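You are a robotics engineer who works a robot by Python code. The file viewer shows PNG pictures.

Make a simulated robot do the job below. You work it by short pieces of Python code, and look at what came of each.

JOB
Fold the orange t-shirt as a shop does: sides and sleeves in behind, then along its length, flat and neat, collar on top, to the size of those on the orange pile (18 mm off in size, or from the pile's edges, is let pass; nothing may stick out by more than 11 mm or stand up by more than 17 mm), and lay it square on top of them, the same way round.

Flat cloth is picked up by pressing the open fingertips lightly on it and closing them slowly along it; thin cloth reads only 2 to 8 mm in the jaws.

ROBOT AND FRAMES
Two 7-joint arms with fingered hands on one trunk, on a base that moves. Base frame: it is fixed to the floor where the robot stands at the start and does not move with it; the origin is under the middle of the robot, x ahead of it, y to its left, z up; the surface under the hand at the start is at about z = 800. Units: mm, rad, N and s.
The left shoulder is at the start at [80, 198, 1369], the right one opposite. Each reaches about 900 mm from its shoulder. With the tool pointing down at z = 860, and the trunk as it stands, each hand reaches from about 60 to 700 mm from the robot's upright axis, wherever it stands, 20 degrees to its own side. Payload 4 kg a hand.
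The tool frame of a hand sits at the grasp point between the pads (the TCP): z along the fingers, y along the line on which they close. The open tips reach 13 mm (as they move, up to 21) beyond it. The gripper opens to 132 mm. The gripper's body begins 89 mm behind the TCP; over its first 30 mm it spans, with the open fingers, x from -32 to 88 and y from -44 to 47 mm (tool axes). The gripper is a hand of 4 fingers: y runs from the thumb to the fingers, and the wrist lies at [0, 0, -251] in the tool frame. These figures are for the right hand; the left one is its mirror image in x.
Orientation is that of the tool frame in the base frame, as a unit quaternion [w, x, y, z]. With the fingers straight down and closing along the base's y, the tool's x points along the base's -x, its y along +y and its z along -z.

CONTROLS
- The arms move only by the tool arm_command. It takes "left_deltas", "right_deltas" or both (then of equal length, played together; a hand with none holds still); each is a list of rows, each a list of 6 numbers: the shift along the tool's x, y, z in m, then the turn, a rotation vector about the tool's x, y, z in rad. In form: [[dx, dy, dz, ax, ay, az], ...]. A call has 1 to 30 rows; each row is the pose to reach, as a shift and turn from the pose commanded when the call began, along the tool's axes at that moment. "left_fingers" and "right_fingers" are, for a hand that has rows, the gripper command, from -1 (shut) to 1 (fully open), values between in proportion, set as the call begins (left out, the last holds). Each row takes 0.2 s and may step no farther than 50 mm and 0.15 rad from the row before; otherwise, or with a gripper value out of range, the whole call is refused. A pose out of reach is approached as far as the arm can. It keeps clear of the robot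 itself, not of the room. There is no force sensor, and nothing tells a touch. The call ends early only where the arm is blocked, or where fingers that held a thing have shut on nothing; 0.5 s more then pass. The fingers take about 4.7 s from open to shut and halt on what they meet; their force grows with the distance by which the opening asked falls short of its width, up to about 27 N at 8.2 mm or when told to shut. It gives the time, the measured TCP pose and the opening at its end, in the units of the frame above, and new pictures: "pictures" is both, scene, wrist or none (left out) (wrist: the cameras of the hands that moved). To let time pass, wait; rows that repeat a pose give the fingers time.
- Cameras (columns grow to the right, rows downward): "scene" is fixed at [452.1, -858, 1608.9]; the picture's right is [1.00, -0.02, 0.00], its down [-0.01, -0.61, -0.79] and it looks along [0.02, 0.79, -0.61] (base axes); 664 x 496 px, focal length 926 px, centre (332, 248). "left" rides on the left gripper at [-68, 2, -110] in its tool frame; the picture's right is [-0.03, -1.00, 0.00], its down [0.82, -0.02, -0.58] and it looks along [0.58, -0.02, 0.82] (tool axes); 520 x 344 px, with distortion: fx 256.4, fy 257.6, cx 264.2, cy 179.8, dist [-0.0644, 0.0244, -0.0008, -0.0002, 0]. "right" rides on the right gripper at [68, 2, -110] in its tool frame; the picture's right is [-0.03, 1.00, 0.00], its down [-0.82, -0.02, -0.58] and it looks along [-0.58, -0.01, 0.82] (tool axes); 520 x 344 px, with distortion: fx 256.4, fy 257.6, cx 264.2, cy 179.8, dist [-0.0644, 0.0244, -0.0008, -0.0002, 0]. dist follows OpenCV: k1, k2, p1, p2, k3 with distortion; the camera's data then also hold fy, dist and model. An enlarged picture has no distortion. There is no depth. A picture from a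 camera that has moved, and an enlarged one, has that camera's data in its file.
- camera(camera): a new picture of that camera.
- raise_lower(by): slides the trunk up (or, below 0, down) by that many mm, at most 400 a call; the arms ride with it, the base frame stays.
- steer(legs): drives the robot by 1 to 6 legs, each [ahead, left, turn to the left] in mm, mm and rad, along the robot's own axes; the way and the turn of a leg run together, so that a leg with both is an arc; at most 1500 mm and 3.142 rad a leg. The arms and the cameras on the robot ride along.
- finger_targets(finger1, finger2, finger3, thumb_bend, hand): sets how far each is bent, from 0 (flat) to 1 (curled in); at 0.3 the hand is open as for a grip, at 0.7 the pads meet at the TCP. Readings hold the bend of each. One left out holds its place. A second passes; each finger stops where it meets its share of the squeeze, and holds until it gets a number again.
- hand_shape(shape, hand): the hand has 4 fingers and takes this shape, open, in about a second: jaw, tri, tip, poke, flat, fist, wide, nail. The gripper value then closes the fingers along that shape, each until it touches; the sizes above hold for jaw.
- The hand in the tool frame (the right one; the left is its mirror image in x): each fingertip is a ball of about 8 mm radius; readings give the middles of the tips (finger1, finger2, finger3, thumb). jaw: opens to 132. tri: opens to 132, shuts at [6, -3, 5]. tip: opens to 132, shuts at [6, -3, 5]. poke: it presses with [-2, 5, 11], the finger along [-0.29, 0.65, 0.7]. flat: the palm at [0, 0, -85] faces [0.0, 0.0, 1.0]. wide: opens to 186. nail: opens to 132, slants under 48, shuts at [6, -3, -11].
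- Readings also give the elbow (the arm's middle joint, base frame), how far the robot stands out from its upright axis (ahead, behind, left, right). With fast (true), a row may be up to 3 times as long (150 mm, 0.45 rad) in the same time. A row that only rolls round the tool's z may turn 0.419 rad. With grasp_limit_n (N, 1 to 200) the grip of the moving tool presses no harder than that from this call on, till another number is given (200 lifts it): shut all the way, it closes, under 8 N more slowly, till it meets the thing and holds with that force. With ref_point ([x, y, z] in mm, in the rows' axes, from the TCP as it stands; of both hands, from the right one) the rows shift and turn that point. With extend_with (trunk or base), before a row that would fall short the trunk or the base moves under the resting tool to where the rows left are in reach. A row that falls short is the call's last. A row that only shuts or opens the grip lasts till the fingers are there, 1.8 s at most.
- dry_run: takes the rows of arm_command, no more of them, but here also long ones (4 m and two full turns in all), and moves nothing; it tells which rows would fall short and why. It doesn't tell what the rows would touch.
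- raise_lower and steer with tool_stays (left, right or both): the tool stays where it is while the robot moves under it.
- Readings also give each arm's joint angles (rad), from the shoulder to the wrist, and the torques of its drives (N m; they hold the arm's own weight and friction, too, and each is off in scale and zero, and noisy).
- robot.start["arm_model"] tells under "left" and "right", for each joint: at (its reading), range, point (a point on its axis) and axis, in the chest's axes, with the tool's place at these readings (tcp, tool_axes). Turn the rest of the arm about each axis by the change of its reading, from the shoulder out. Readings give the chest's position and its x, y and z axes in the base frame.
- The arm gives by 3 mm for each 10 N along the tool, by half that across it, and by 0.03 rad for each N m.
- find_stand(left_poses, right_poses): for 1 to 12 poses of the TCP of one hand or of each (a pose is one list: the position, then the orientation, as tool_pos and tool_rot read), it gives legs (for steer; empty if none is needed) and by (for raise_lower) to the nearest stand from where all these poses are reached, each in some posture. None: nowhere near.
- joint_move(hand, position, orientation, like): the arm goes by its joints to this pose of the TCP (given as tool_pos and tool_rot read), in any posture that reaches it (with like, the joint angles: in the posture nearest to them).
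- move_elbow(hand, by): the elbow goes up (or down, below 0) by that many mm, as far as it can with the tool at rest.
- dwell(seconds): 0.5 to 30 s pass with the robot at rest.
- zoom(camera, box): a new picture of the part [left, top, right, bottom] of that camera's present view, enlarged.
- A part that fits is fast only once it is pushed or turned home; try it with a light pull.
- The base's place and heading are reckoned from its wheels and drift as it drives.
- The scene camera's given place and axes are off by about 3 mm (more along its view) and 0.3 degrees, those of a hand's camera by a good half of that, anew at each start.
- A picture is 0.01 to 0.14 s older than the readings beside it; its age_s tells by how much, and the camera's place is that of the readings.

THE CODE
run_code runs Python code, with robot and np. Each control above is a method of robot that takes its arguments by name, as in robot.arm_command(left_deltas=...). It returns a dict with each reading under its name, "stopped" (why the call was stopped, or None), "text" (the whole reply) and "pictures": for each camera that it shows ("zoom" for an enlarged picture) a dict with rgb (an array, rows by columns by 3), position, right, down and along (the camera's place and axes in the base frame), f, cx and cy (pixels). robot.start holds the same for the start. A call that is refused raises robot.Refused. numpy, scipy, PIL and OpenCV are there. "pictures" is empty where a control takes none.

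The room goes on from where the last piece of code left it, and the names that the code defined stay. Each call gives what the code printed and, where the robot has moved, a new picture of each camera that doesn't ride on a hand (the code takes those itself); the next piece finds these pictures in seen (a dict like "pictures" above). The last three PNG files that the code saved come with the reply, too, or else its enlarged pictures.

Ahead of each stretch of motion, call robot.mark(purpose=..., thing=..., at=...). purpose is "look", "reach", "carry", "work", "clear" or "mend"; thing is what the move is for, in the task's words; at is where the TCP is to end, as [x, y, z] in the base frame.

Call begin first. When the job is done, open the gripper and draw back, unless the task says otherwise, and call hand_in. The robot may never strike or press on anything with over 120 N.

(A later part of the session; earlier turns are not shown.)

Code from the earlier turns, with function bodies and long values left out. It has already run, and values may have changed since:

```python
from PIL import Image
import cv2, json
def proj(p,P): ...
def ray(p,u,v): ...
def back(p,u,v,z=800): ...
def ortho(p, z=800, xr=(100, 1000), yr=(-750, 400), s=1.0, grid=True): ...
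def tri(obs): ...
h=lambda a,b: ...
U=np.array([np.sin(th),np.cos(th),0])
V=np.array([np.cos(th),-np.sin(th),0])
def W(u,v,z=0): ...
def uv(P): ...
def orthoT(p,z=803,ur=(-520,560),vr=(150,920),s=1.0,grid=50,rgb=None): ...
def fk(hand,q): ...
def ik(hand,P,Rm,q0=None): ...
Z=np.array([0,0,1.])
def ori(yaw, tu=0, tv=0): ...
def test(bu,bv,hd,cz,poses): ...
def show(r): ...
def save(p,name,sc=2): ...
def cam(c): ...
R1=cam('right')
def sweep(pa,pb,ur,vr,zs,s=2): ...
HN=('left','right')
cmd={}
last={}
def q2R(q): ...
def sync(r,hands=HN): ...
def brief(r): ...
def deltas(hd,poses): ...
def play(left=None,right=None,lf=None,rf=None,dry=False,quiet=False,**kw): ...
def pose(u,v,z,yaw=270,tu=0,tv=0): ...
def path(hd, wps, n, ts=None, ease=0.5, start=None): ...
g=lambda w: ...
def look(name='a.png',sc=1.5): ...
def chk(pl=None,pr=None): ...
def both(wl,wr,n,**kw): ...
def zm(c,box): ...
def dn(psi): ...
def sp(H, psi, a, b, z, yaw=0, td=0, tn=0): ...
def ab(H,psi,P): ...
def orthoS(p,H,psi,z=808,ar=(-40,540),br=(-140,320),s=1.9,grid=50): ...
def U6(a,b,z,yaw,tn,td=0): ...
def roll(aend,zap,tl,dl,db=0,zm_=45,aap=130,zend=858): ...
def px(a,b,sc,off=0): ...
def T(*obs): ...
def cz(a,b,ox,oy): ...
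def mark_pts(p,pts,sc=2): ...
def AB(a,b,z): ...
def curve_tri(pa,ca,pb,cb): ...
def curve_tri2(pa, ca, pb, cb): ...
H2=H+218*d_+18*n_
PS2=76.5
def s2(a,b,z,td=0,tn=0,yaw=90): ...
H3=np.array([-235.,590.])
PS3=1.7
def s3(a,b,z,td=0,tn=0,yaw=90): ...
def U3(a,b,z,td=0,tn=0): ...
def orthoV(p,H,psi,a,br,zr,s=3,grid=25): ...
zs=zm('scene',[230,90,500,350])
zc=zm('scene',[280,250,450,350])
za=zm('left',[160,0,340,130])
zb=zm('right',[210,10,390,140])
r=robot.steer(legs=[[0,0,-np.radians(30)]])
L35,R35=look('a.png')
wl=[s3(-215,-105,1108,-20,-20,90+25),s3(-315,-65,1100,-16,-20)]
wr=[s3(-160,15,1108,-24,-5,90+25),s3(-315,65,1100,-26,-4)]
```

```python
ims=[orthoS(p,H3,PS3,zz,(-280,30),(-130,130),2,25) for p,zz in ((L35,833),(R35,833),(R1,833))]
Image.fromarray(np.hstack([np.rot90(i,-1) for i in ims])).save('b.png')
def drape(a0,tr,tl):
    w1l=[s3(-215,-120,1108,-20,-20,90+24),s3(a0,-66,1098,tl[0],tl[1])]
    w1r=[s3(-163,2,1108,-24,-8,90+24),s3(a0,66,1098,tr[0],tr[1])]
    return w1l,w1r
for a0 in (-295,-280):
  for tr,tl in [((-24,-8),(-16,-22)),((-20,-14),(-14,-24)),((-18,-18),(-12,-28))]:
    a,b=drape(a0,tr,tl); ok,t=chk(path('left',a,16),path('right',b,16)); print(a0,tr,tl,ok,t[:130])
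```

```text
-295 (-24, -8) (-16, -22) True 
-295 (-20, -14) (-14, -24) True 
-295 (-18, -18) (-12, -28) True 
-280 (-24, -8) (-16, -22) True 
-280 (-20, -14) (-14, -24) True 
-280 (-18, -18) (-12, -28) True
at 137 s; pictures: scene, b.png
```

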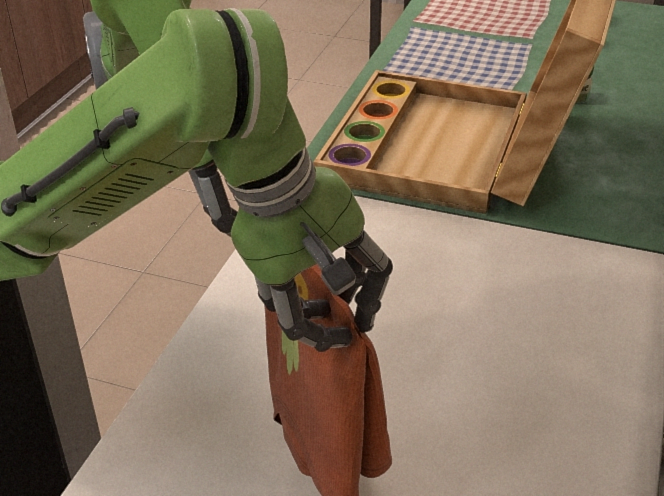

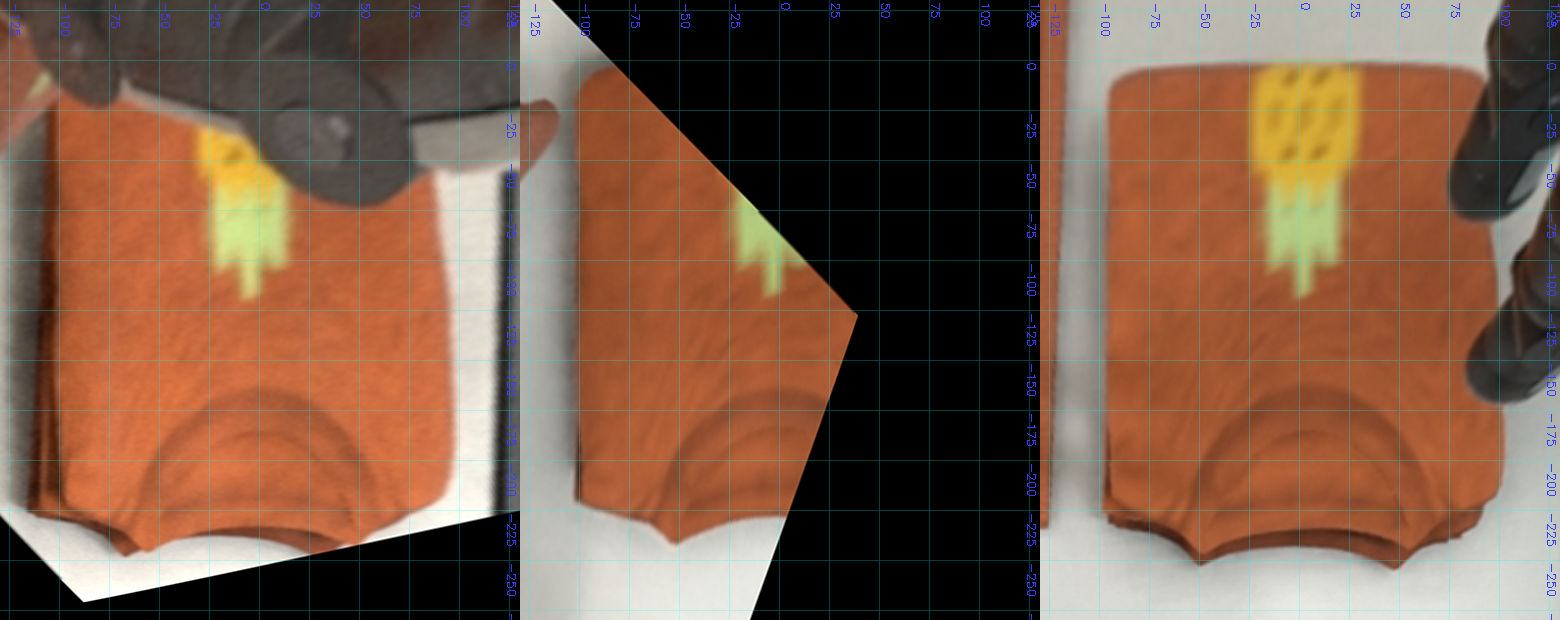

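```python
H3=H3-4*dn(PS3)[1]
wl=[s3(-215,-116,1108,-20,-20,90+24),s3(-292,-66,1098,-15,-22)]
wr=[s3(-163,6,1108,-24,-8,90+24),s3(-292,66,1098,-22,-11)]
r=both(wl,wr,18,ease=.9)
L36,R36=look('a.png')
ims=[orthoS(p,H3,PS3,zz,(-380,30),(-140,140),1.8,25) for p,zz in ((L36,833),(R36,833))]
Image.fromarray(np.hstack([np.rot90(i,-1) for i in ims])).save('b.png')
```

```text
t 142.0 stopped None chest [63.4, -35.4, 1381.7]
left uvz [-174.8  295.9 1098.2] err [-1.1 -0.1  0.2] rot [-0.003 -0.001 -0.001] w 5.7 tips [[-18.4, 3.7, 5.0], [18.1, 9.3, 4.7], [18.3, -9.6, 4.8], [-18.7, -13.5, 5.1]] 
   q [-1.14, -0.768, 1.213, 1.944, 1.792, 2.609, 0.33] tq [0.5, 3.03, 10.47, 5.65, -0.24, -0.27, -0.1]
right uvz [-305.8  299.6 1097.4] err [-0.2 -0.4 -0.6] rot [-0.     0.005  0.005] w 4.8 tips [[18.2, 8.7, 5.5], [-17.9, 7.7, 4.7], [-18.1, -11.6, 4.5], [18.7, -10.7, 4.7]] 
   q [-0.122, -1.035, 1.105, 2.307, 2.053, 2.548, -1.368] tq [0.6, -0.41, 7.54, 6.47, -0.34, -0.65, 0.05]
at 142 s; pictures: scene, a.png, b.png
```

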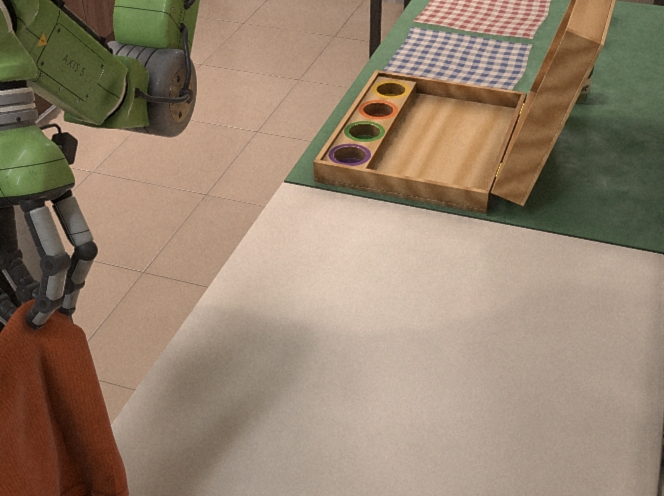

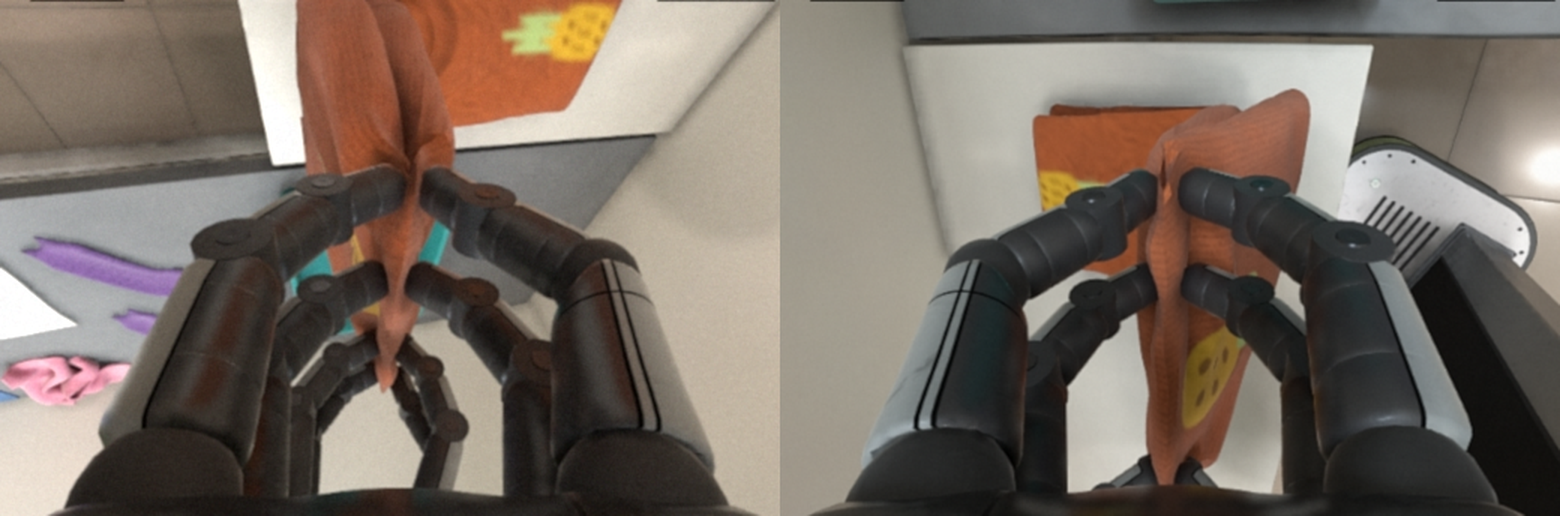

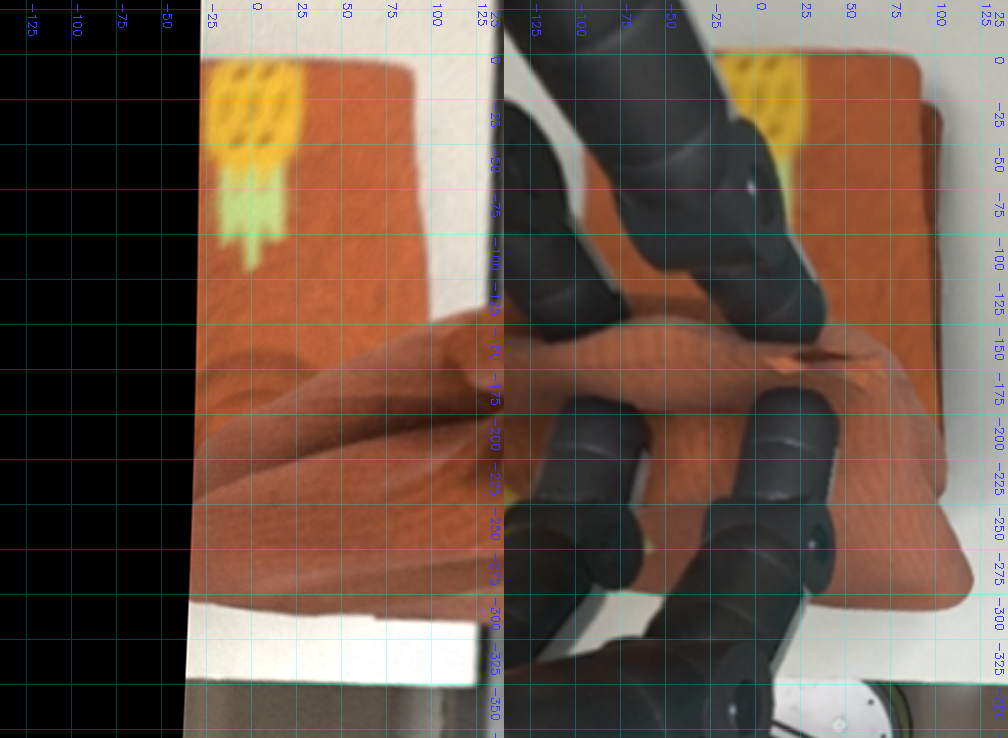

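```python
for a0 in (-320,-310,-300):
  for tr,tl in [((-20,-10),(-8,-16)),((-16,-12),(-4,-16)),((-12,-14),(0,-20))]:
    wl=[s3(a0,-66,1075,(tl[0]-15)/2,(tl[1]-22)/2),s3(a0,-66,1042,*tl),s3(-250,-66,1025,-2,-13),s3(-160,-66,960,0,-8),s3(-85,-66,888,6,-5),s3(-48,-66,858,10,-4)]
    wr=[s3(a0,66,1075,(tr[0]-22)/2,(tr[1]-11)/2),s3(a0,66,1042,*tr),s3(-250,66,1025,-14,-3),s3(-160,66,960,-5,2),s3(-85,66,888,5,3),s3(-48,66,858,10,3)]
    ok,t=chk(path('left',wl,28),path('right',wr,28)); print(a0,tr,tl,ok,t[:150])
zs=zm('scene',[0,280,220,496]); save(zs,'a.png',1.3)
```

```text
-320 (-20, -10) (-8, -16) True 
-320 (-16, -12) (-4, -16) True 
-320 (-12, -14) (0, -20) True 
-310 (-20, -10) (-8, -16) True 
-310 (-16, -12) (-4, -16) True 
-310 (-12, -14) (0, -20) True 
-300 (-20, -10) (-8, -16) True 
-300 (-16, -12) (-4, -16) True 
-300 (-12, -14) (0, -20) True
at 143 s; pictures: scene, a.png
```

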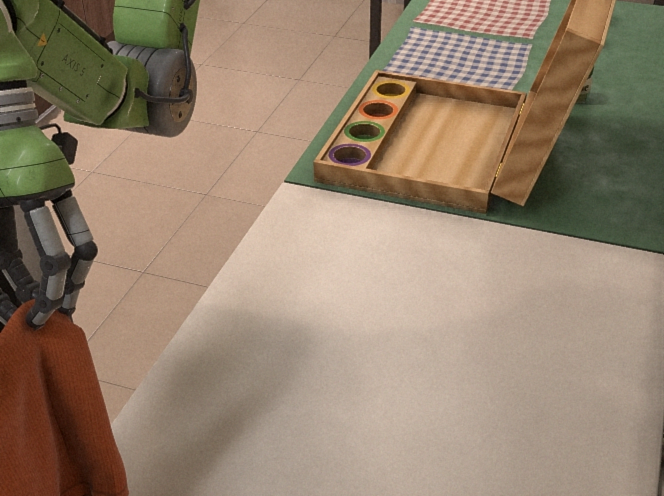

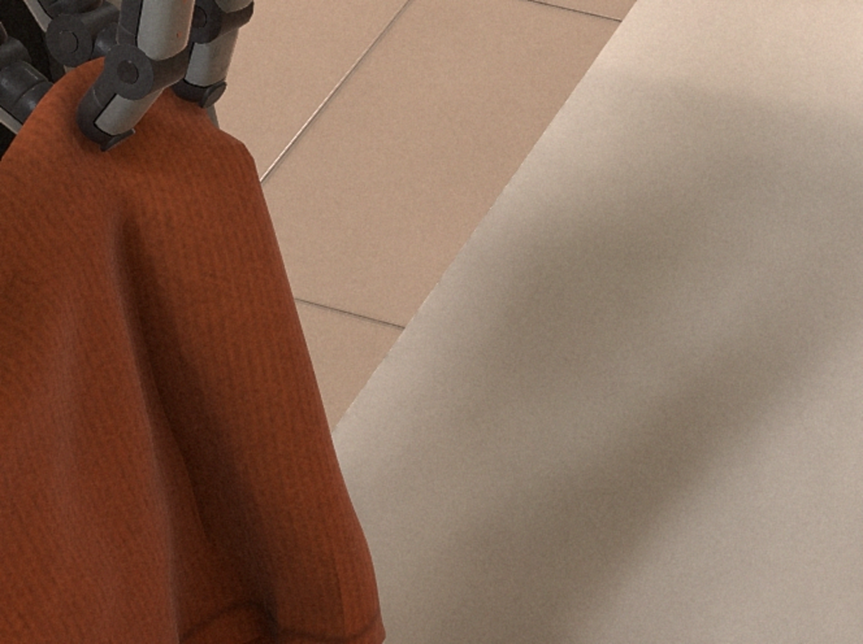

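```python
wl=[s3(-313,-66,1078,-10,-19),s3(-313,-66,1046,-4,-15),s3(-250,-66,1032,-2,-10),s3(-170,-66,978,0,-6)]
wr=[s3(-313,66,1078,-19,-11),s3(-313,66,1046,-16,-10),s3(-250,66,1032,-13,-1),s3(-170,66,978,-6,3)]
r=both(wl,wr,18,ease=.4)
L37,R37=look('a.png')
ims=[orthoS(p,H3,PS3,zz,(-380,30),(-140,140),1.8,25) for p,zz in ((L37,838),(R37,838))]
Image.fromarray(np.hstack([np.rot90(i,-1) for i in ims])).save('b.png')
```

```text
t 147.5 stopped None chest [64.6, -36.6, 1387.3]
left uvz [-170.4  418.2  977.8] err [-0.4  0.2 -0.2] rot [0.004 0.001 0.002] w 5.7 tips [[-17.5, 5.3, 5.1], [18.1, 9.3, 4.7], [18.3, -9.6, 4.8], [-18.7, -13.5, 5.1]] 
   q [-0.572, -0.483, 1.145, 1.358, 2.211, 2.51, 0.035] tq [0.43, 6.77, 11.88, 6.46, -0.01, 0.06, -0.08]
right uvz [-302.7  422.   977.5] err [-0.7  0.1 -0.5] rot [-0.003 -0.002 -0.001] w 4.8 tips [[18.2, 8.7, 5.5], [-18.1, 8.6, 3.9], [-18.1, -11.6, 4.5], [17.8, -9.0, 5.4]] 
   q [-0.126, -0.45, 1.044, 1.464, 2.18, 2.58, -1.311] tq [0.05, 6.68, 12.01, 7.3, -0.17, -0.11, 0.0]
at 148 s; pictures: scene, a.png, b.png
```

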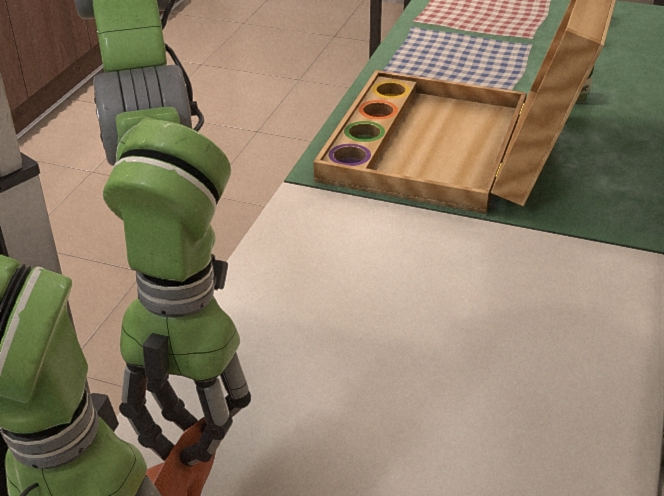

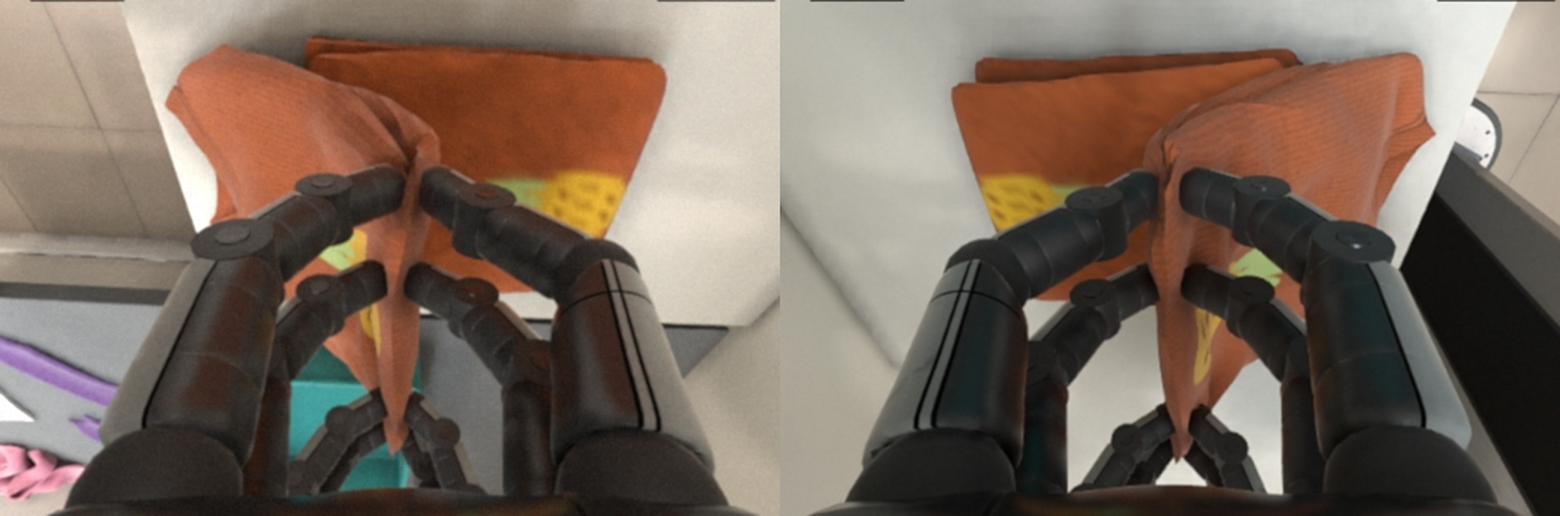

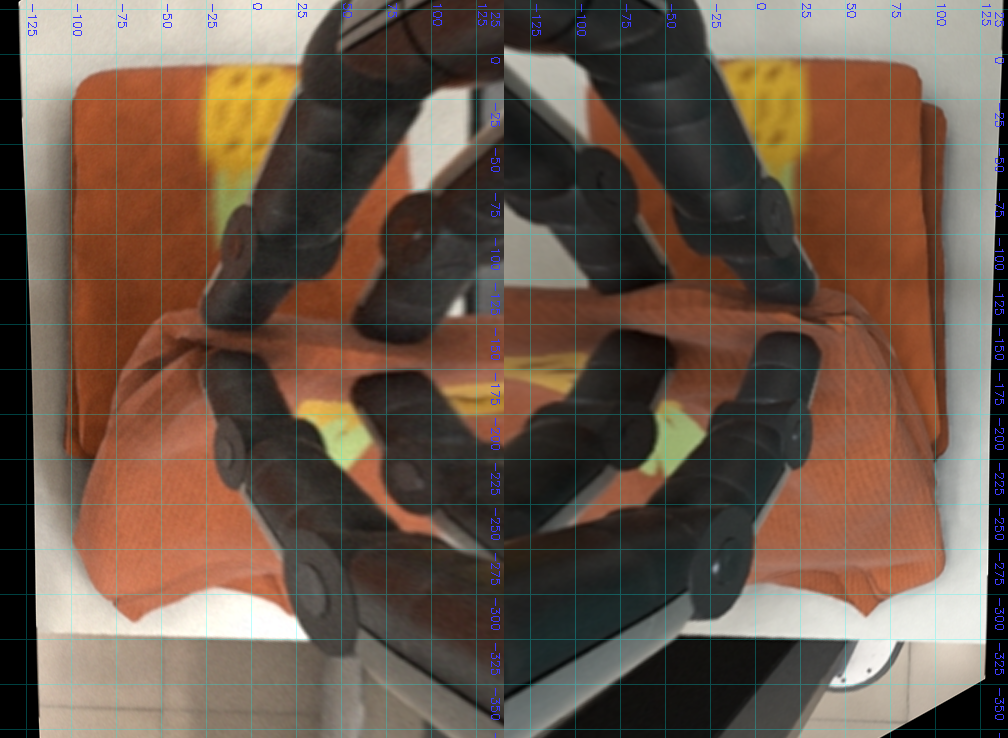

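```python
wl=[s3(-105,-66,915,4,-5),s3(-70,-66,875,8,-4),s3(-50,-66,859,10,-4)]
wr=[s3(-105,66,915,2,3),s3(-70,66,875,8,3),s3(-50,66,859,10,3)]
r=both(wl,wr,13,ease=.5)
L38,R38=look('a.png')
ims=[orthoS(p,H3,PS3,zz,(-330,40),(-140,140),2,25) for p,zz in ((L38,845),(R38,845))]
Image.fromarray(np.hstack([np.rot90(i,-1) for i in ims])).save('b.png')
```

```text
t 151.7 stopped None chest [62.6, -34.7, 1387.3]
left uvz [-167.5  536.1  862.5] err [-1.  -1.8  3.5] rot [-0.001 -0.003  0.   ] w 5.9 tips [[-17.5, 5.3, 5.1], [18.1, 9.3, 4.7], [18.3, -9.6, 4.8], [-18.7, -13.5, 5.1]] 
   q [-0.279, 0.051, 0.733, 0.848, 2.58, 2.128, -0.007] tq [1.81, 10.66, 9.49, 4.76, -0.7, -1.08, -0.13]
right uvz [-299.   540.5  862.9] err [-0.5 -1.3  3.9] rot [-0.002 -0.004  0.002] w 4.9 tips [[18.2, 8.7, 5.5], [-18.2, 9.0, 4.9], [-18.1, -11.6, 4.5], [17.8, -9.0, 5.4]] 
   q [-0.234, 0.443, 0.361, 0.771, 2.388, 2.185, -0.962] tq [-0.4, 13.88, 9.76, 5.39, 0.11, -0.94, -0.03]
at 152 s; pictures: scene, a.png, b.png
```

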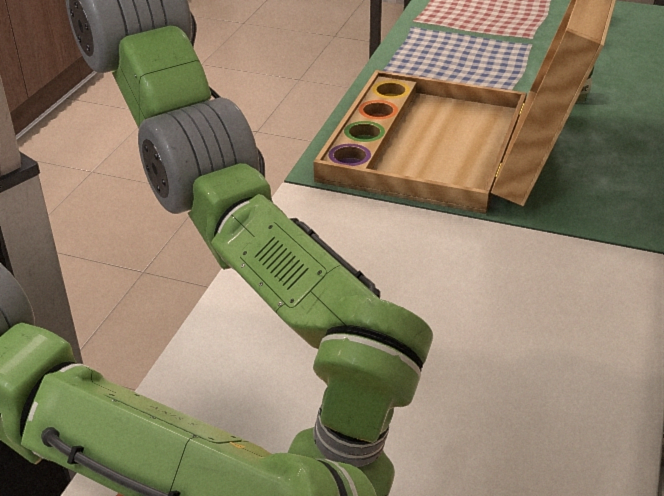

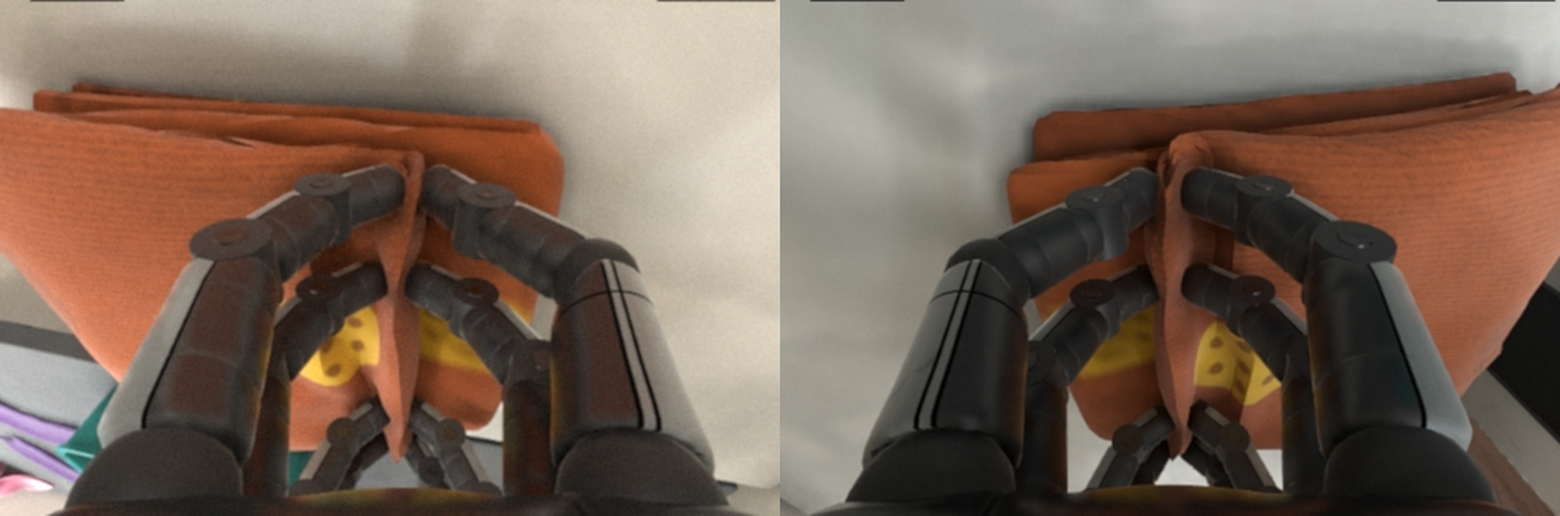

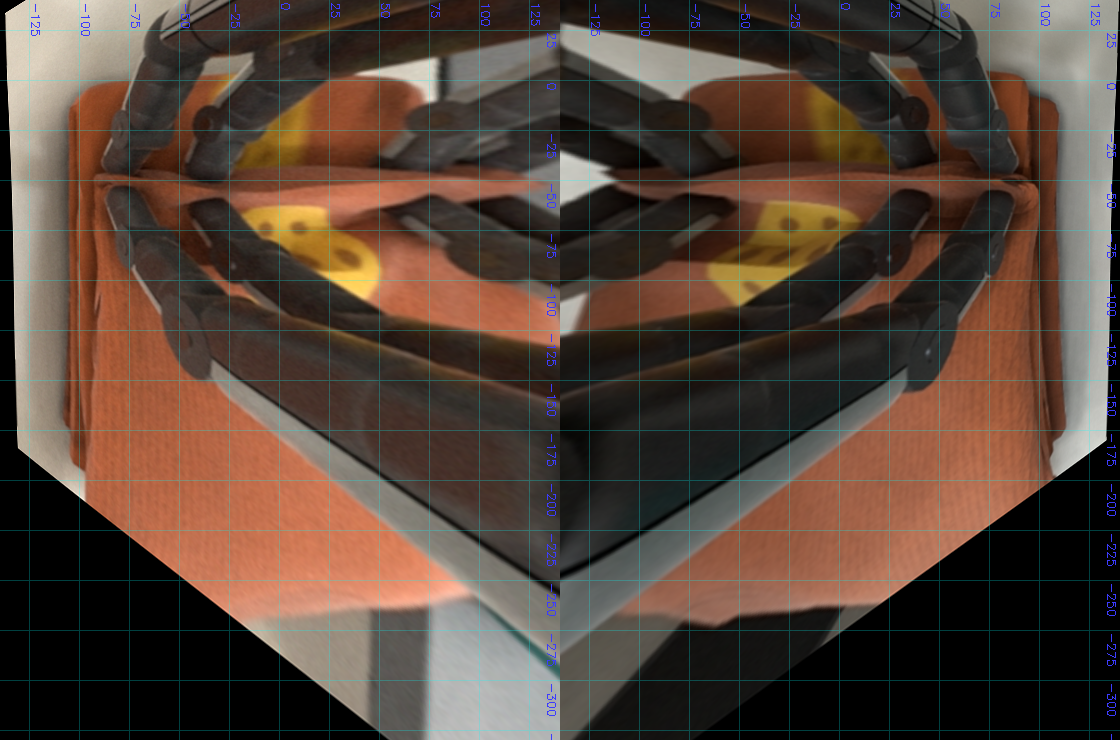

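```python
import time, inspect
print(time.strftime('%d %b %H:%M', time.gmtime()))
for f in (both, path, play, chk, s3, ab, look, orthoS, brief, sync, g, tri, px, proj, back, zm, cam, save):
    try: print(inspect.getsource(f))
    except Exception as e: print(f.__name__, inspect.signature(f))
L,R=look('c0')
print({k:(np.round(ab(H3,PS3,np.array(last[k])),1) if 'tool_pos' in k else None) for k in last if 'tool_pos' in k})
print(list(last.keys()))
```

```text
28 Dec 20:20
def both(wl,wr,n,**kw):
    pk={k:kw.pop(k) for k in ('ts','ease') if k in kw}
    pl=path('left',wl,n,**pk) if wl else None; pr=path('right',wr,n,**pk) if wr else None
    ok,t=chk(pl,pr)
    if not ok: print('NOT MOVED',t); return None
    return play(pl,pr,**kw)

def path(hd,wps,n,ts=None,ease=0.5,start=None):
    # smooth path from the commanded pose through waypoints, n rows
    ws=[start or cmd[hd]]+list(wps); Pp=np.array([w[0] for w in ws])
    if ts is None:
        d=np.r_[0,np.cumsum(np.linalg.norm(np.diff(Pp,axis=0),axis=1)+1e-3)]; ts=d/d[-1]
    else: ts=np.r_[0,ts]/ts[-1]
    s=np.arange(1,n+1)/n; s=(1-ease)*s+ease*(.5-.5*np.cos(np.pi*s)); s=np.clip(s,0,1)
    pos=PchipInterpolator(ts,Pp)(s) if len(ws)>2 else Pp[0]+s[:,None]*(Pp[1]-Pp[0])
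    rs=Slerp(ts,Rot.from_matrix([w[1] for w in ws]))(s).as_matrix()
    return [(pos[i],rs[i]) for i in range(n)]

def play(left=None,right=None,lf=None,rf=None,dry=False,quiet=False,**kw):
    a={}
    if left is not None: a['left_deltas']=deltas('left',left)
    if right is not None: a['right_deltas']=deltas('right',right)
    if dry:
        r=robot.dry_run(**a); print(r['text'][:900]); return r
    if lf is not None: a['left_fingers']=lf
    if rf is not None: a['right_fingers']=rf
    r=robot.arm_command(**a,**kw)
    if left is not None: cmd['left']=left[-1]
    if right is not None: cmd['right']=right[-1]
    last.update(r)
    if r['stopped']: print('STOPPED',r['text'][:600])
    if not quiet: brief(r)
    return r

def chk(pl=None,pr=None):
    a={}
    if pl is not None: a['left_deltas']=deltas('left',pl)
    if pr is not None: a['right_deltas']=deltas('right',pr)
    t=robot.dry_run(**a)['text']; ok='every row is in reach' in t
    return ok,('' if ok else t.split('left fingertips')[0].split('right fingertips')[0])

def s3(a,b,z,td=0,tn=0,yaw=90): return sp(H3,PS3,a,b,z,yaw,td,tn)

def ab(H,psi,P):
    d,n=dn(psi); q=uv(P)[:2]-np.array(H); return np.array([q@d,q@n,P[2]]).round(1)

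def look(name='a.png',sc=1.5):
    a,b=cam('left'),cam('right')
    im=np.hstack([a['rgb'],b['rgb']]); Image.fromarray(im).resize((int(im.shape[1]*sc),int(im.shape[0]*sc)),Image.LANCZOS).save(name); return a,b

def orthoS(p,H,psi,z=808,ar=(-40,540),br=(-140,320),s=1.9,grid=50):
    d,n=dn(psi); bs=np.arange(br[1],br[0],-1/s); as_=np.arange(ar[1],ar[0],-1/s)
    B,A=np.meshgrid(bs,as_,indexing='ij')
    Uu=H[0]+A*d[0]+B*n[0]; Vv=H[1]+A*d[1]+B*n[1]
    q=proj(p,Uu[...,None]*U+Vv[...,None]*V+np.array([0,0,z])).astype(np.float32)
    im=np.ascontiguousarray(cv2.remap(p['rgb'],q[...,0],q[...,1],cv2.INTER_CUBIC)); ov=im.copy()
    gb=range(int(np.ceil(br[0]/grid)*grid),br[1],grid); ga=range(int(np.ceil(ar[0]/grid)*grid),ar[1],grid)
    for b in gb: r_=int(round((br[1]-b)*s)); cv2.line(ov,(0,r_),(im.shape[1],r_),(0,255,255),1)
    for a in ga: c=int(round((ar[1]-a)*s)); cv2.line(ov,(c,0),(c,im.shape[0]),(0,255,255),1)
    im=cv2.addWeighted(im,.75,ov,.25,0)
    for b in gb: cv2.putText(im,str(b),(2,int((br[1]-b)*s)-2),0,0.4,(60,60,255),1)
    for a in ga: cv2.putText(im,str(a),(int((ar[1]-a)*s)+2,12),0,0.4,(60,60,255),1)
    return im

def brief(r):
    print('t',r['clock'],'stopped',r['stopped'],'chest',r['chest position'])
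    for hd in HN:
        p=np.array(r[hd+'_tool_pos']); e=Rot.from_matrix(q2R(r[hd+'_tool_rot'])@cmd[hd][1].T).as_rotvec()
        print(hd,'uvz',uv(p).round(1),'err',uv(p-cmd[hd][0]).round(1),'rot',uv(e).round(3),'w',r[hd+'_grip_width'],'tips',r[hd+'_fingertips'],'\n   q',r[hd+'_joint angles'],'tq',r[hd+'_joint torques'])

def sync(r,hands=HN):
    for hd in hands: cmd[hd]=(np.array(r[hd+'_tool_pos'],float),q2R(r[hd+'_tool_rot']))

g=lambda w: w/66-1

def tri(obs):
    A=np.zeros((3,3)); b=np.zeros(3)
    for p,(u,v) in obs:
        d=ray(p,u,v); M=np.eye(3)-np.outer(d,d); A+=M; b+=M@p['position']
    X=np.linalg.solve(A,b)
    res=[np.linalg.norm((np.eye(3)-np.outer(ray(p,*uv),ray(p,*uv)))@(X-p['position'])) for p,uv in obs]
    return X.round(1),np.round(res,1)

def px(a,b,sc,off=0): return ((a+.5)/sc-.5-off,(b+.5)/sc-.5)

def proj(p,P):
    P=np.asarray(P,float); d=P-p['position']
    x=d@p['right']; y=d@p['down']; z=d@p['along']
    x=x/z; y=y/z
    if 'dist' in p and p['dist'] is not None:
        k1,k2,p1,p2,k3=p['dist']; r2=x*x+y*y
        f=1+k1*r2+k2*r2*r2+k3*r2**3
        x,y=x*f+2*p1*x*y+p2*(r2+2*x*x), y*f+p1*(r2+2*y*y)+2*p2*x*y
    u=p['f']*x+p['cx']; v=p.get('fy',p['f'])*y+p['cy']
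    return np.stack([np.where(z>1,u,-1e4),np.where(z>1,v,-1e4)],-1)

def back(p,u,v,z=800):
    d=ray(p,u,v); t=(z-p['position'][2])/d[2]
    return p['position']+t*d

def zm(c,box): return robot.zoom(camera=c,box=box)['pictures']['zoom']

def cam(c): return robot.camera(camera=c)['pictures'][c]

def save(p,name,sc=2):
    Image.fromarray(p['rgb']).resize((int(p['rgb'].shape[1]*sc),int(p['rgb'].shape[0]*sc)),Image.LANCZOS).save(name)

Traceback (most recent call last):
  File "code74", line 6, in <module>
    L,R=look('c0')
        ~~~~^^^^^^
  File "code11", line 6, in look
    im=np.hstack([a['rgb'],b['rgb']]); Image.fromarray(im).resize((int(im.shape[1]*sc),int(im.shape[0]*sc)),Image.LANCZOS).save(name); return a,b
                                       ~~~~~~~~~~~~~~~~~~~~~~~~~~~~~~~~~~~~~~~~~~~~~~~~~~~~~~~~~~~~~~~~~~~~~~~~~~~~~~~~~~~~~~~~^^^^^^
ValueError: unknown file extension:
at 152 s; pictures: none, as the robot has not moved
```

```python
L,R=look('c0.png')
for hd in HN: print(hd, ab(H3,PS3,np.array(last[hd+'_tool_pos'])), [ab(H3,PS3,np.array(t)) for t in last[hd+'_fingertips']], last[hd+'_grip_width'])
save(cam('scene'),'sc.png',1.5)
```

```text
left [-51.8 -65.  862.5] [array([-601. , -247.9,    5.1]), array([-568.5, -262.9,    4.7]), array([-562.4, -245. ,    4.8]), array([-596.3, -229.7,    5.1])] 5.9
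right [-51.3  66.5 862.9] [array([-568.2, -262.4,    5.5]), array([-602.9, -251.2,    4.9]), array([-596.3, -231.7,    4.5]), array([-563. , -245.4,    5.4])] 4.9
at 152 s; pictures: c0.png, sc.png
```

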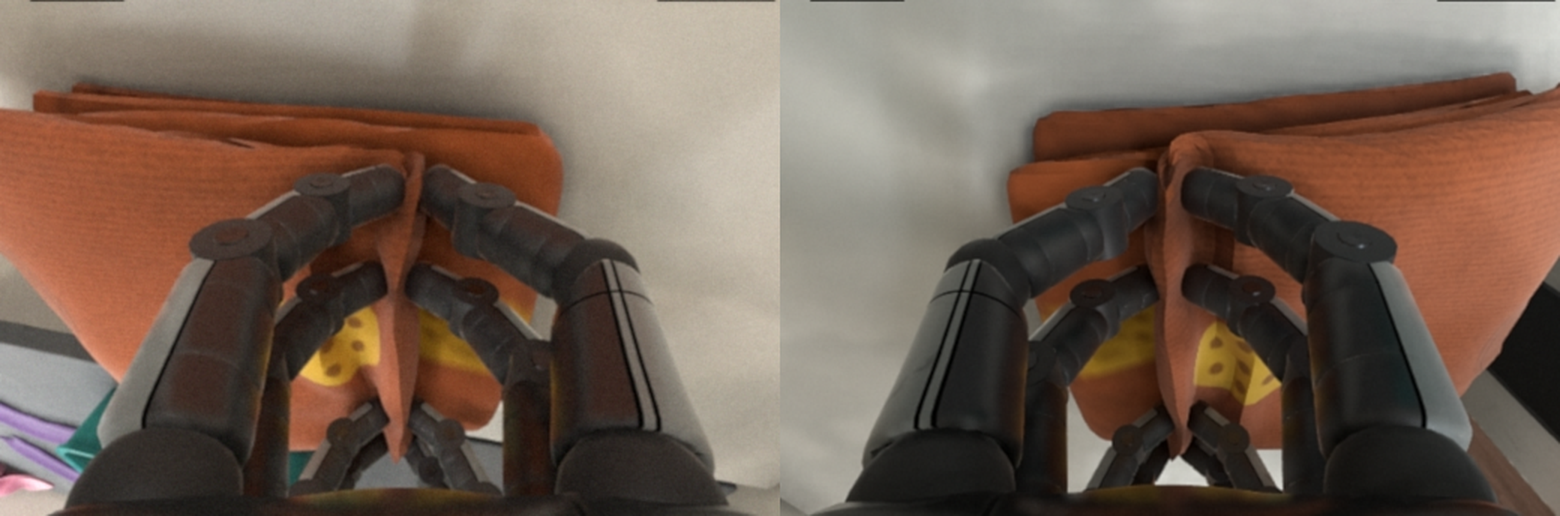

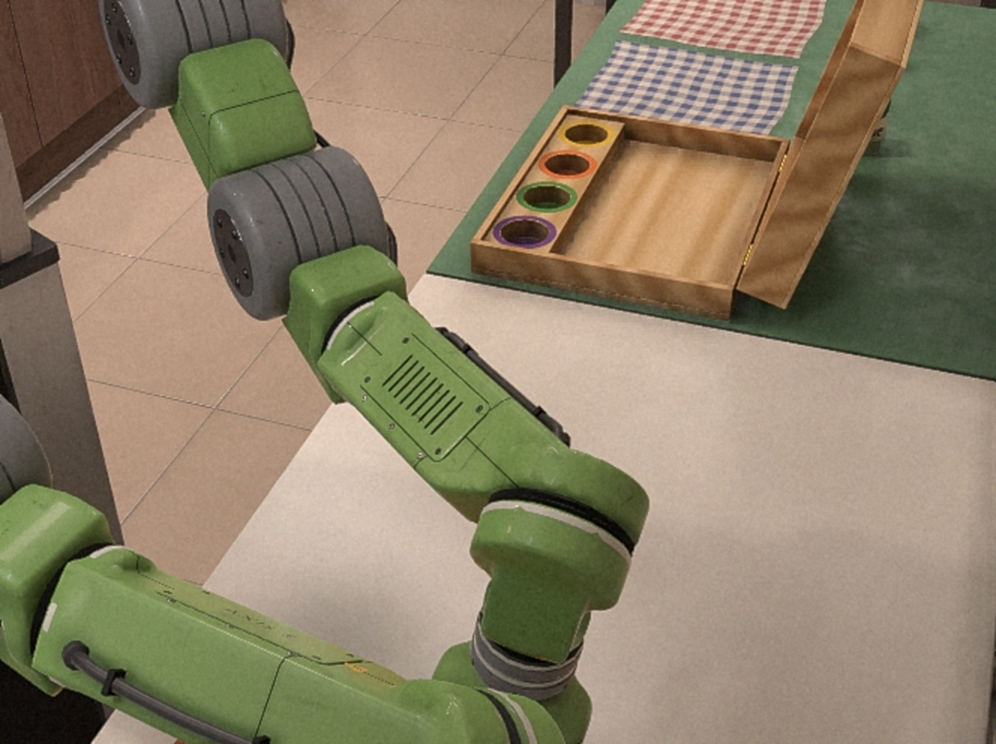

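```python
robot.mark(purpose='work',thing='fold of the orange t-shirt (lay it over flat)',at=s3(-25,-66,925,8,-4)[0].round().tolist())
wl=[s3(-31,-66,868,8,-4),s3(-14,-66,879,8,-4),s3(-12,-66,900,8,-4),s3(-25,-66,930,8,-4)]
wr=[s3(-31,66,868,8,3),s3(-14,66,879,8,3),s3(-12,66,900,8,3),s3(-25,66,930,8,3)]
r=both(wl,wr,16,ts=[8,12,14,16],ease=0.1,lf=g(46),rf=g(46))
L,R=look('c1.png')
```

```text
t 156.0 stopped None chest [65.3, -36.9, 1386.9]
left uvz [-166.1  562.3  930.6] err [-0.3 -0.6  0.6] rot [-0.001  0.002  0.   ] w 47.5 tips [[-17.9, 31.4, 5.6], [18.1, 30.3, 5.2], [17.5, -31.0, 4.6], [-19.0, -31.0, 5.2]] 
   q [-0.26, 0.044, 0.904, 0.84, 2.419, 2.339, -0.145] tq [0.88, 13.36, 12.99, 6.16, 0.2, 0.09, -0.01]
right uvz [-297.8  566.4  929.7] err [-0.1 -0.4 -0.3] rot [-0.004 -0.001  0.002] w 47.6 tips [[18.5, 31.3, 5.2], [-17.6, 32.2, 4.9], [-18.2, -31.4, 4.8], [17.8, -31.8, 4.5]] 
   q [-0.239, 0.44, 0.52, 0.766, 2.272, 2.379, -1.079] tq [-0.27, 17.7, 13.11, 6.79, -0.08, 0.08, -0.01]
at 156 s; pictures: scene, c1.png
```

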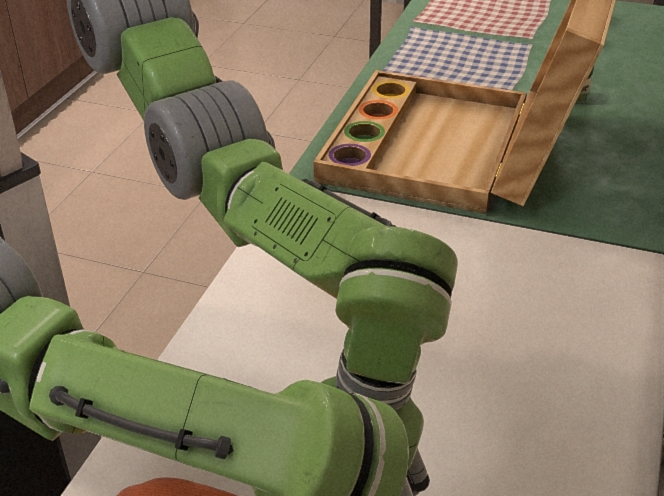

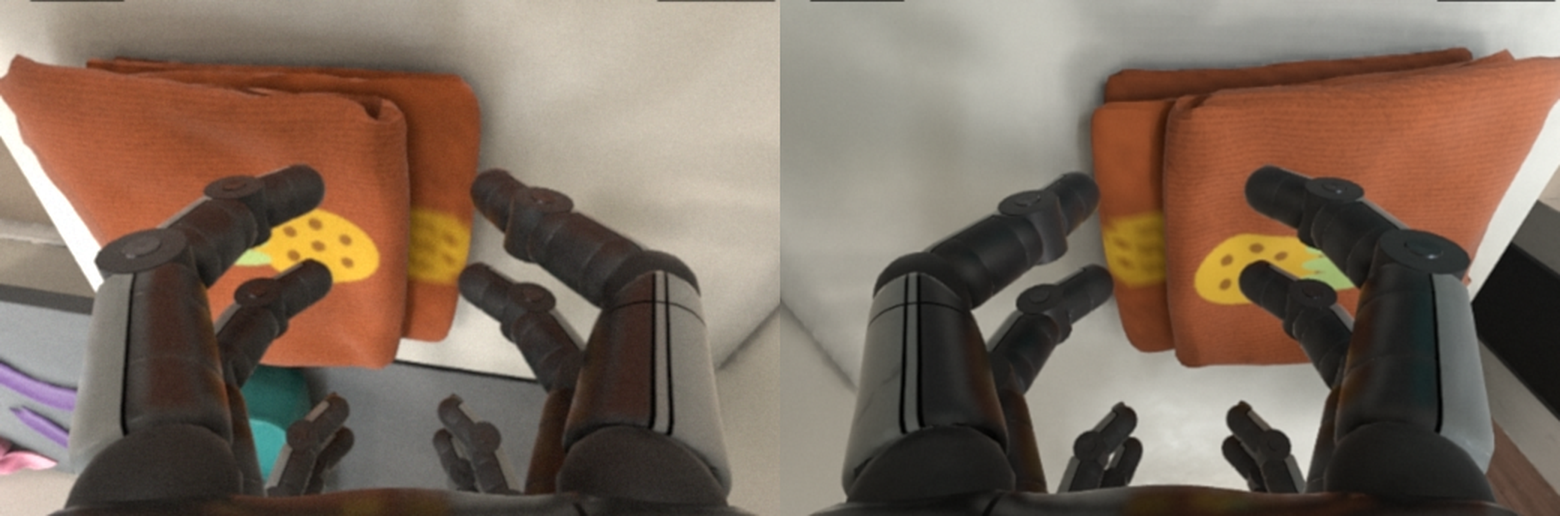

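```python
L,R=look('c1.png')
for hd in HN: print(hd, ab(H3,PS3,np.array(last[hd+'_tool_pos'])), ab(H3,PS3,cmd[hd][0]))
ims=[np.rot90(orthoS(p,H3,PS3,862,(-330,40),(-140,140),2.2,20),-1) for p in (L,R)]
Image.fromarray(np.hstack(ims)).save('o.png')
zl=zm('left',[160,30,360,260]); zr=zm('right',[160,30,360,260])
print(zl['rgb'].shape)
Image.fromarray(np.hstack([zl['rgb'],zr['rgb']])).save('z.png')
```

```text
left [-25.6 -65.7 930.6] [-25. -66. 930.]
right [-25.4  66.1 929.7] [-25.  66. 930.]
(347, 520, 3)
at 156 s; pictures: c1.png, o.png, z.png
```

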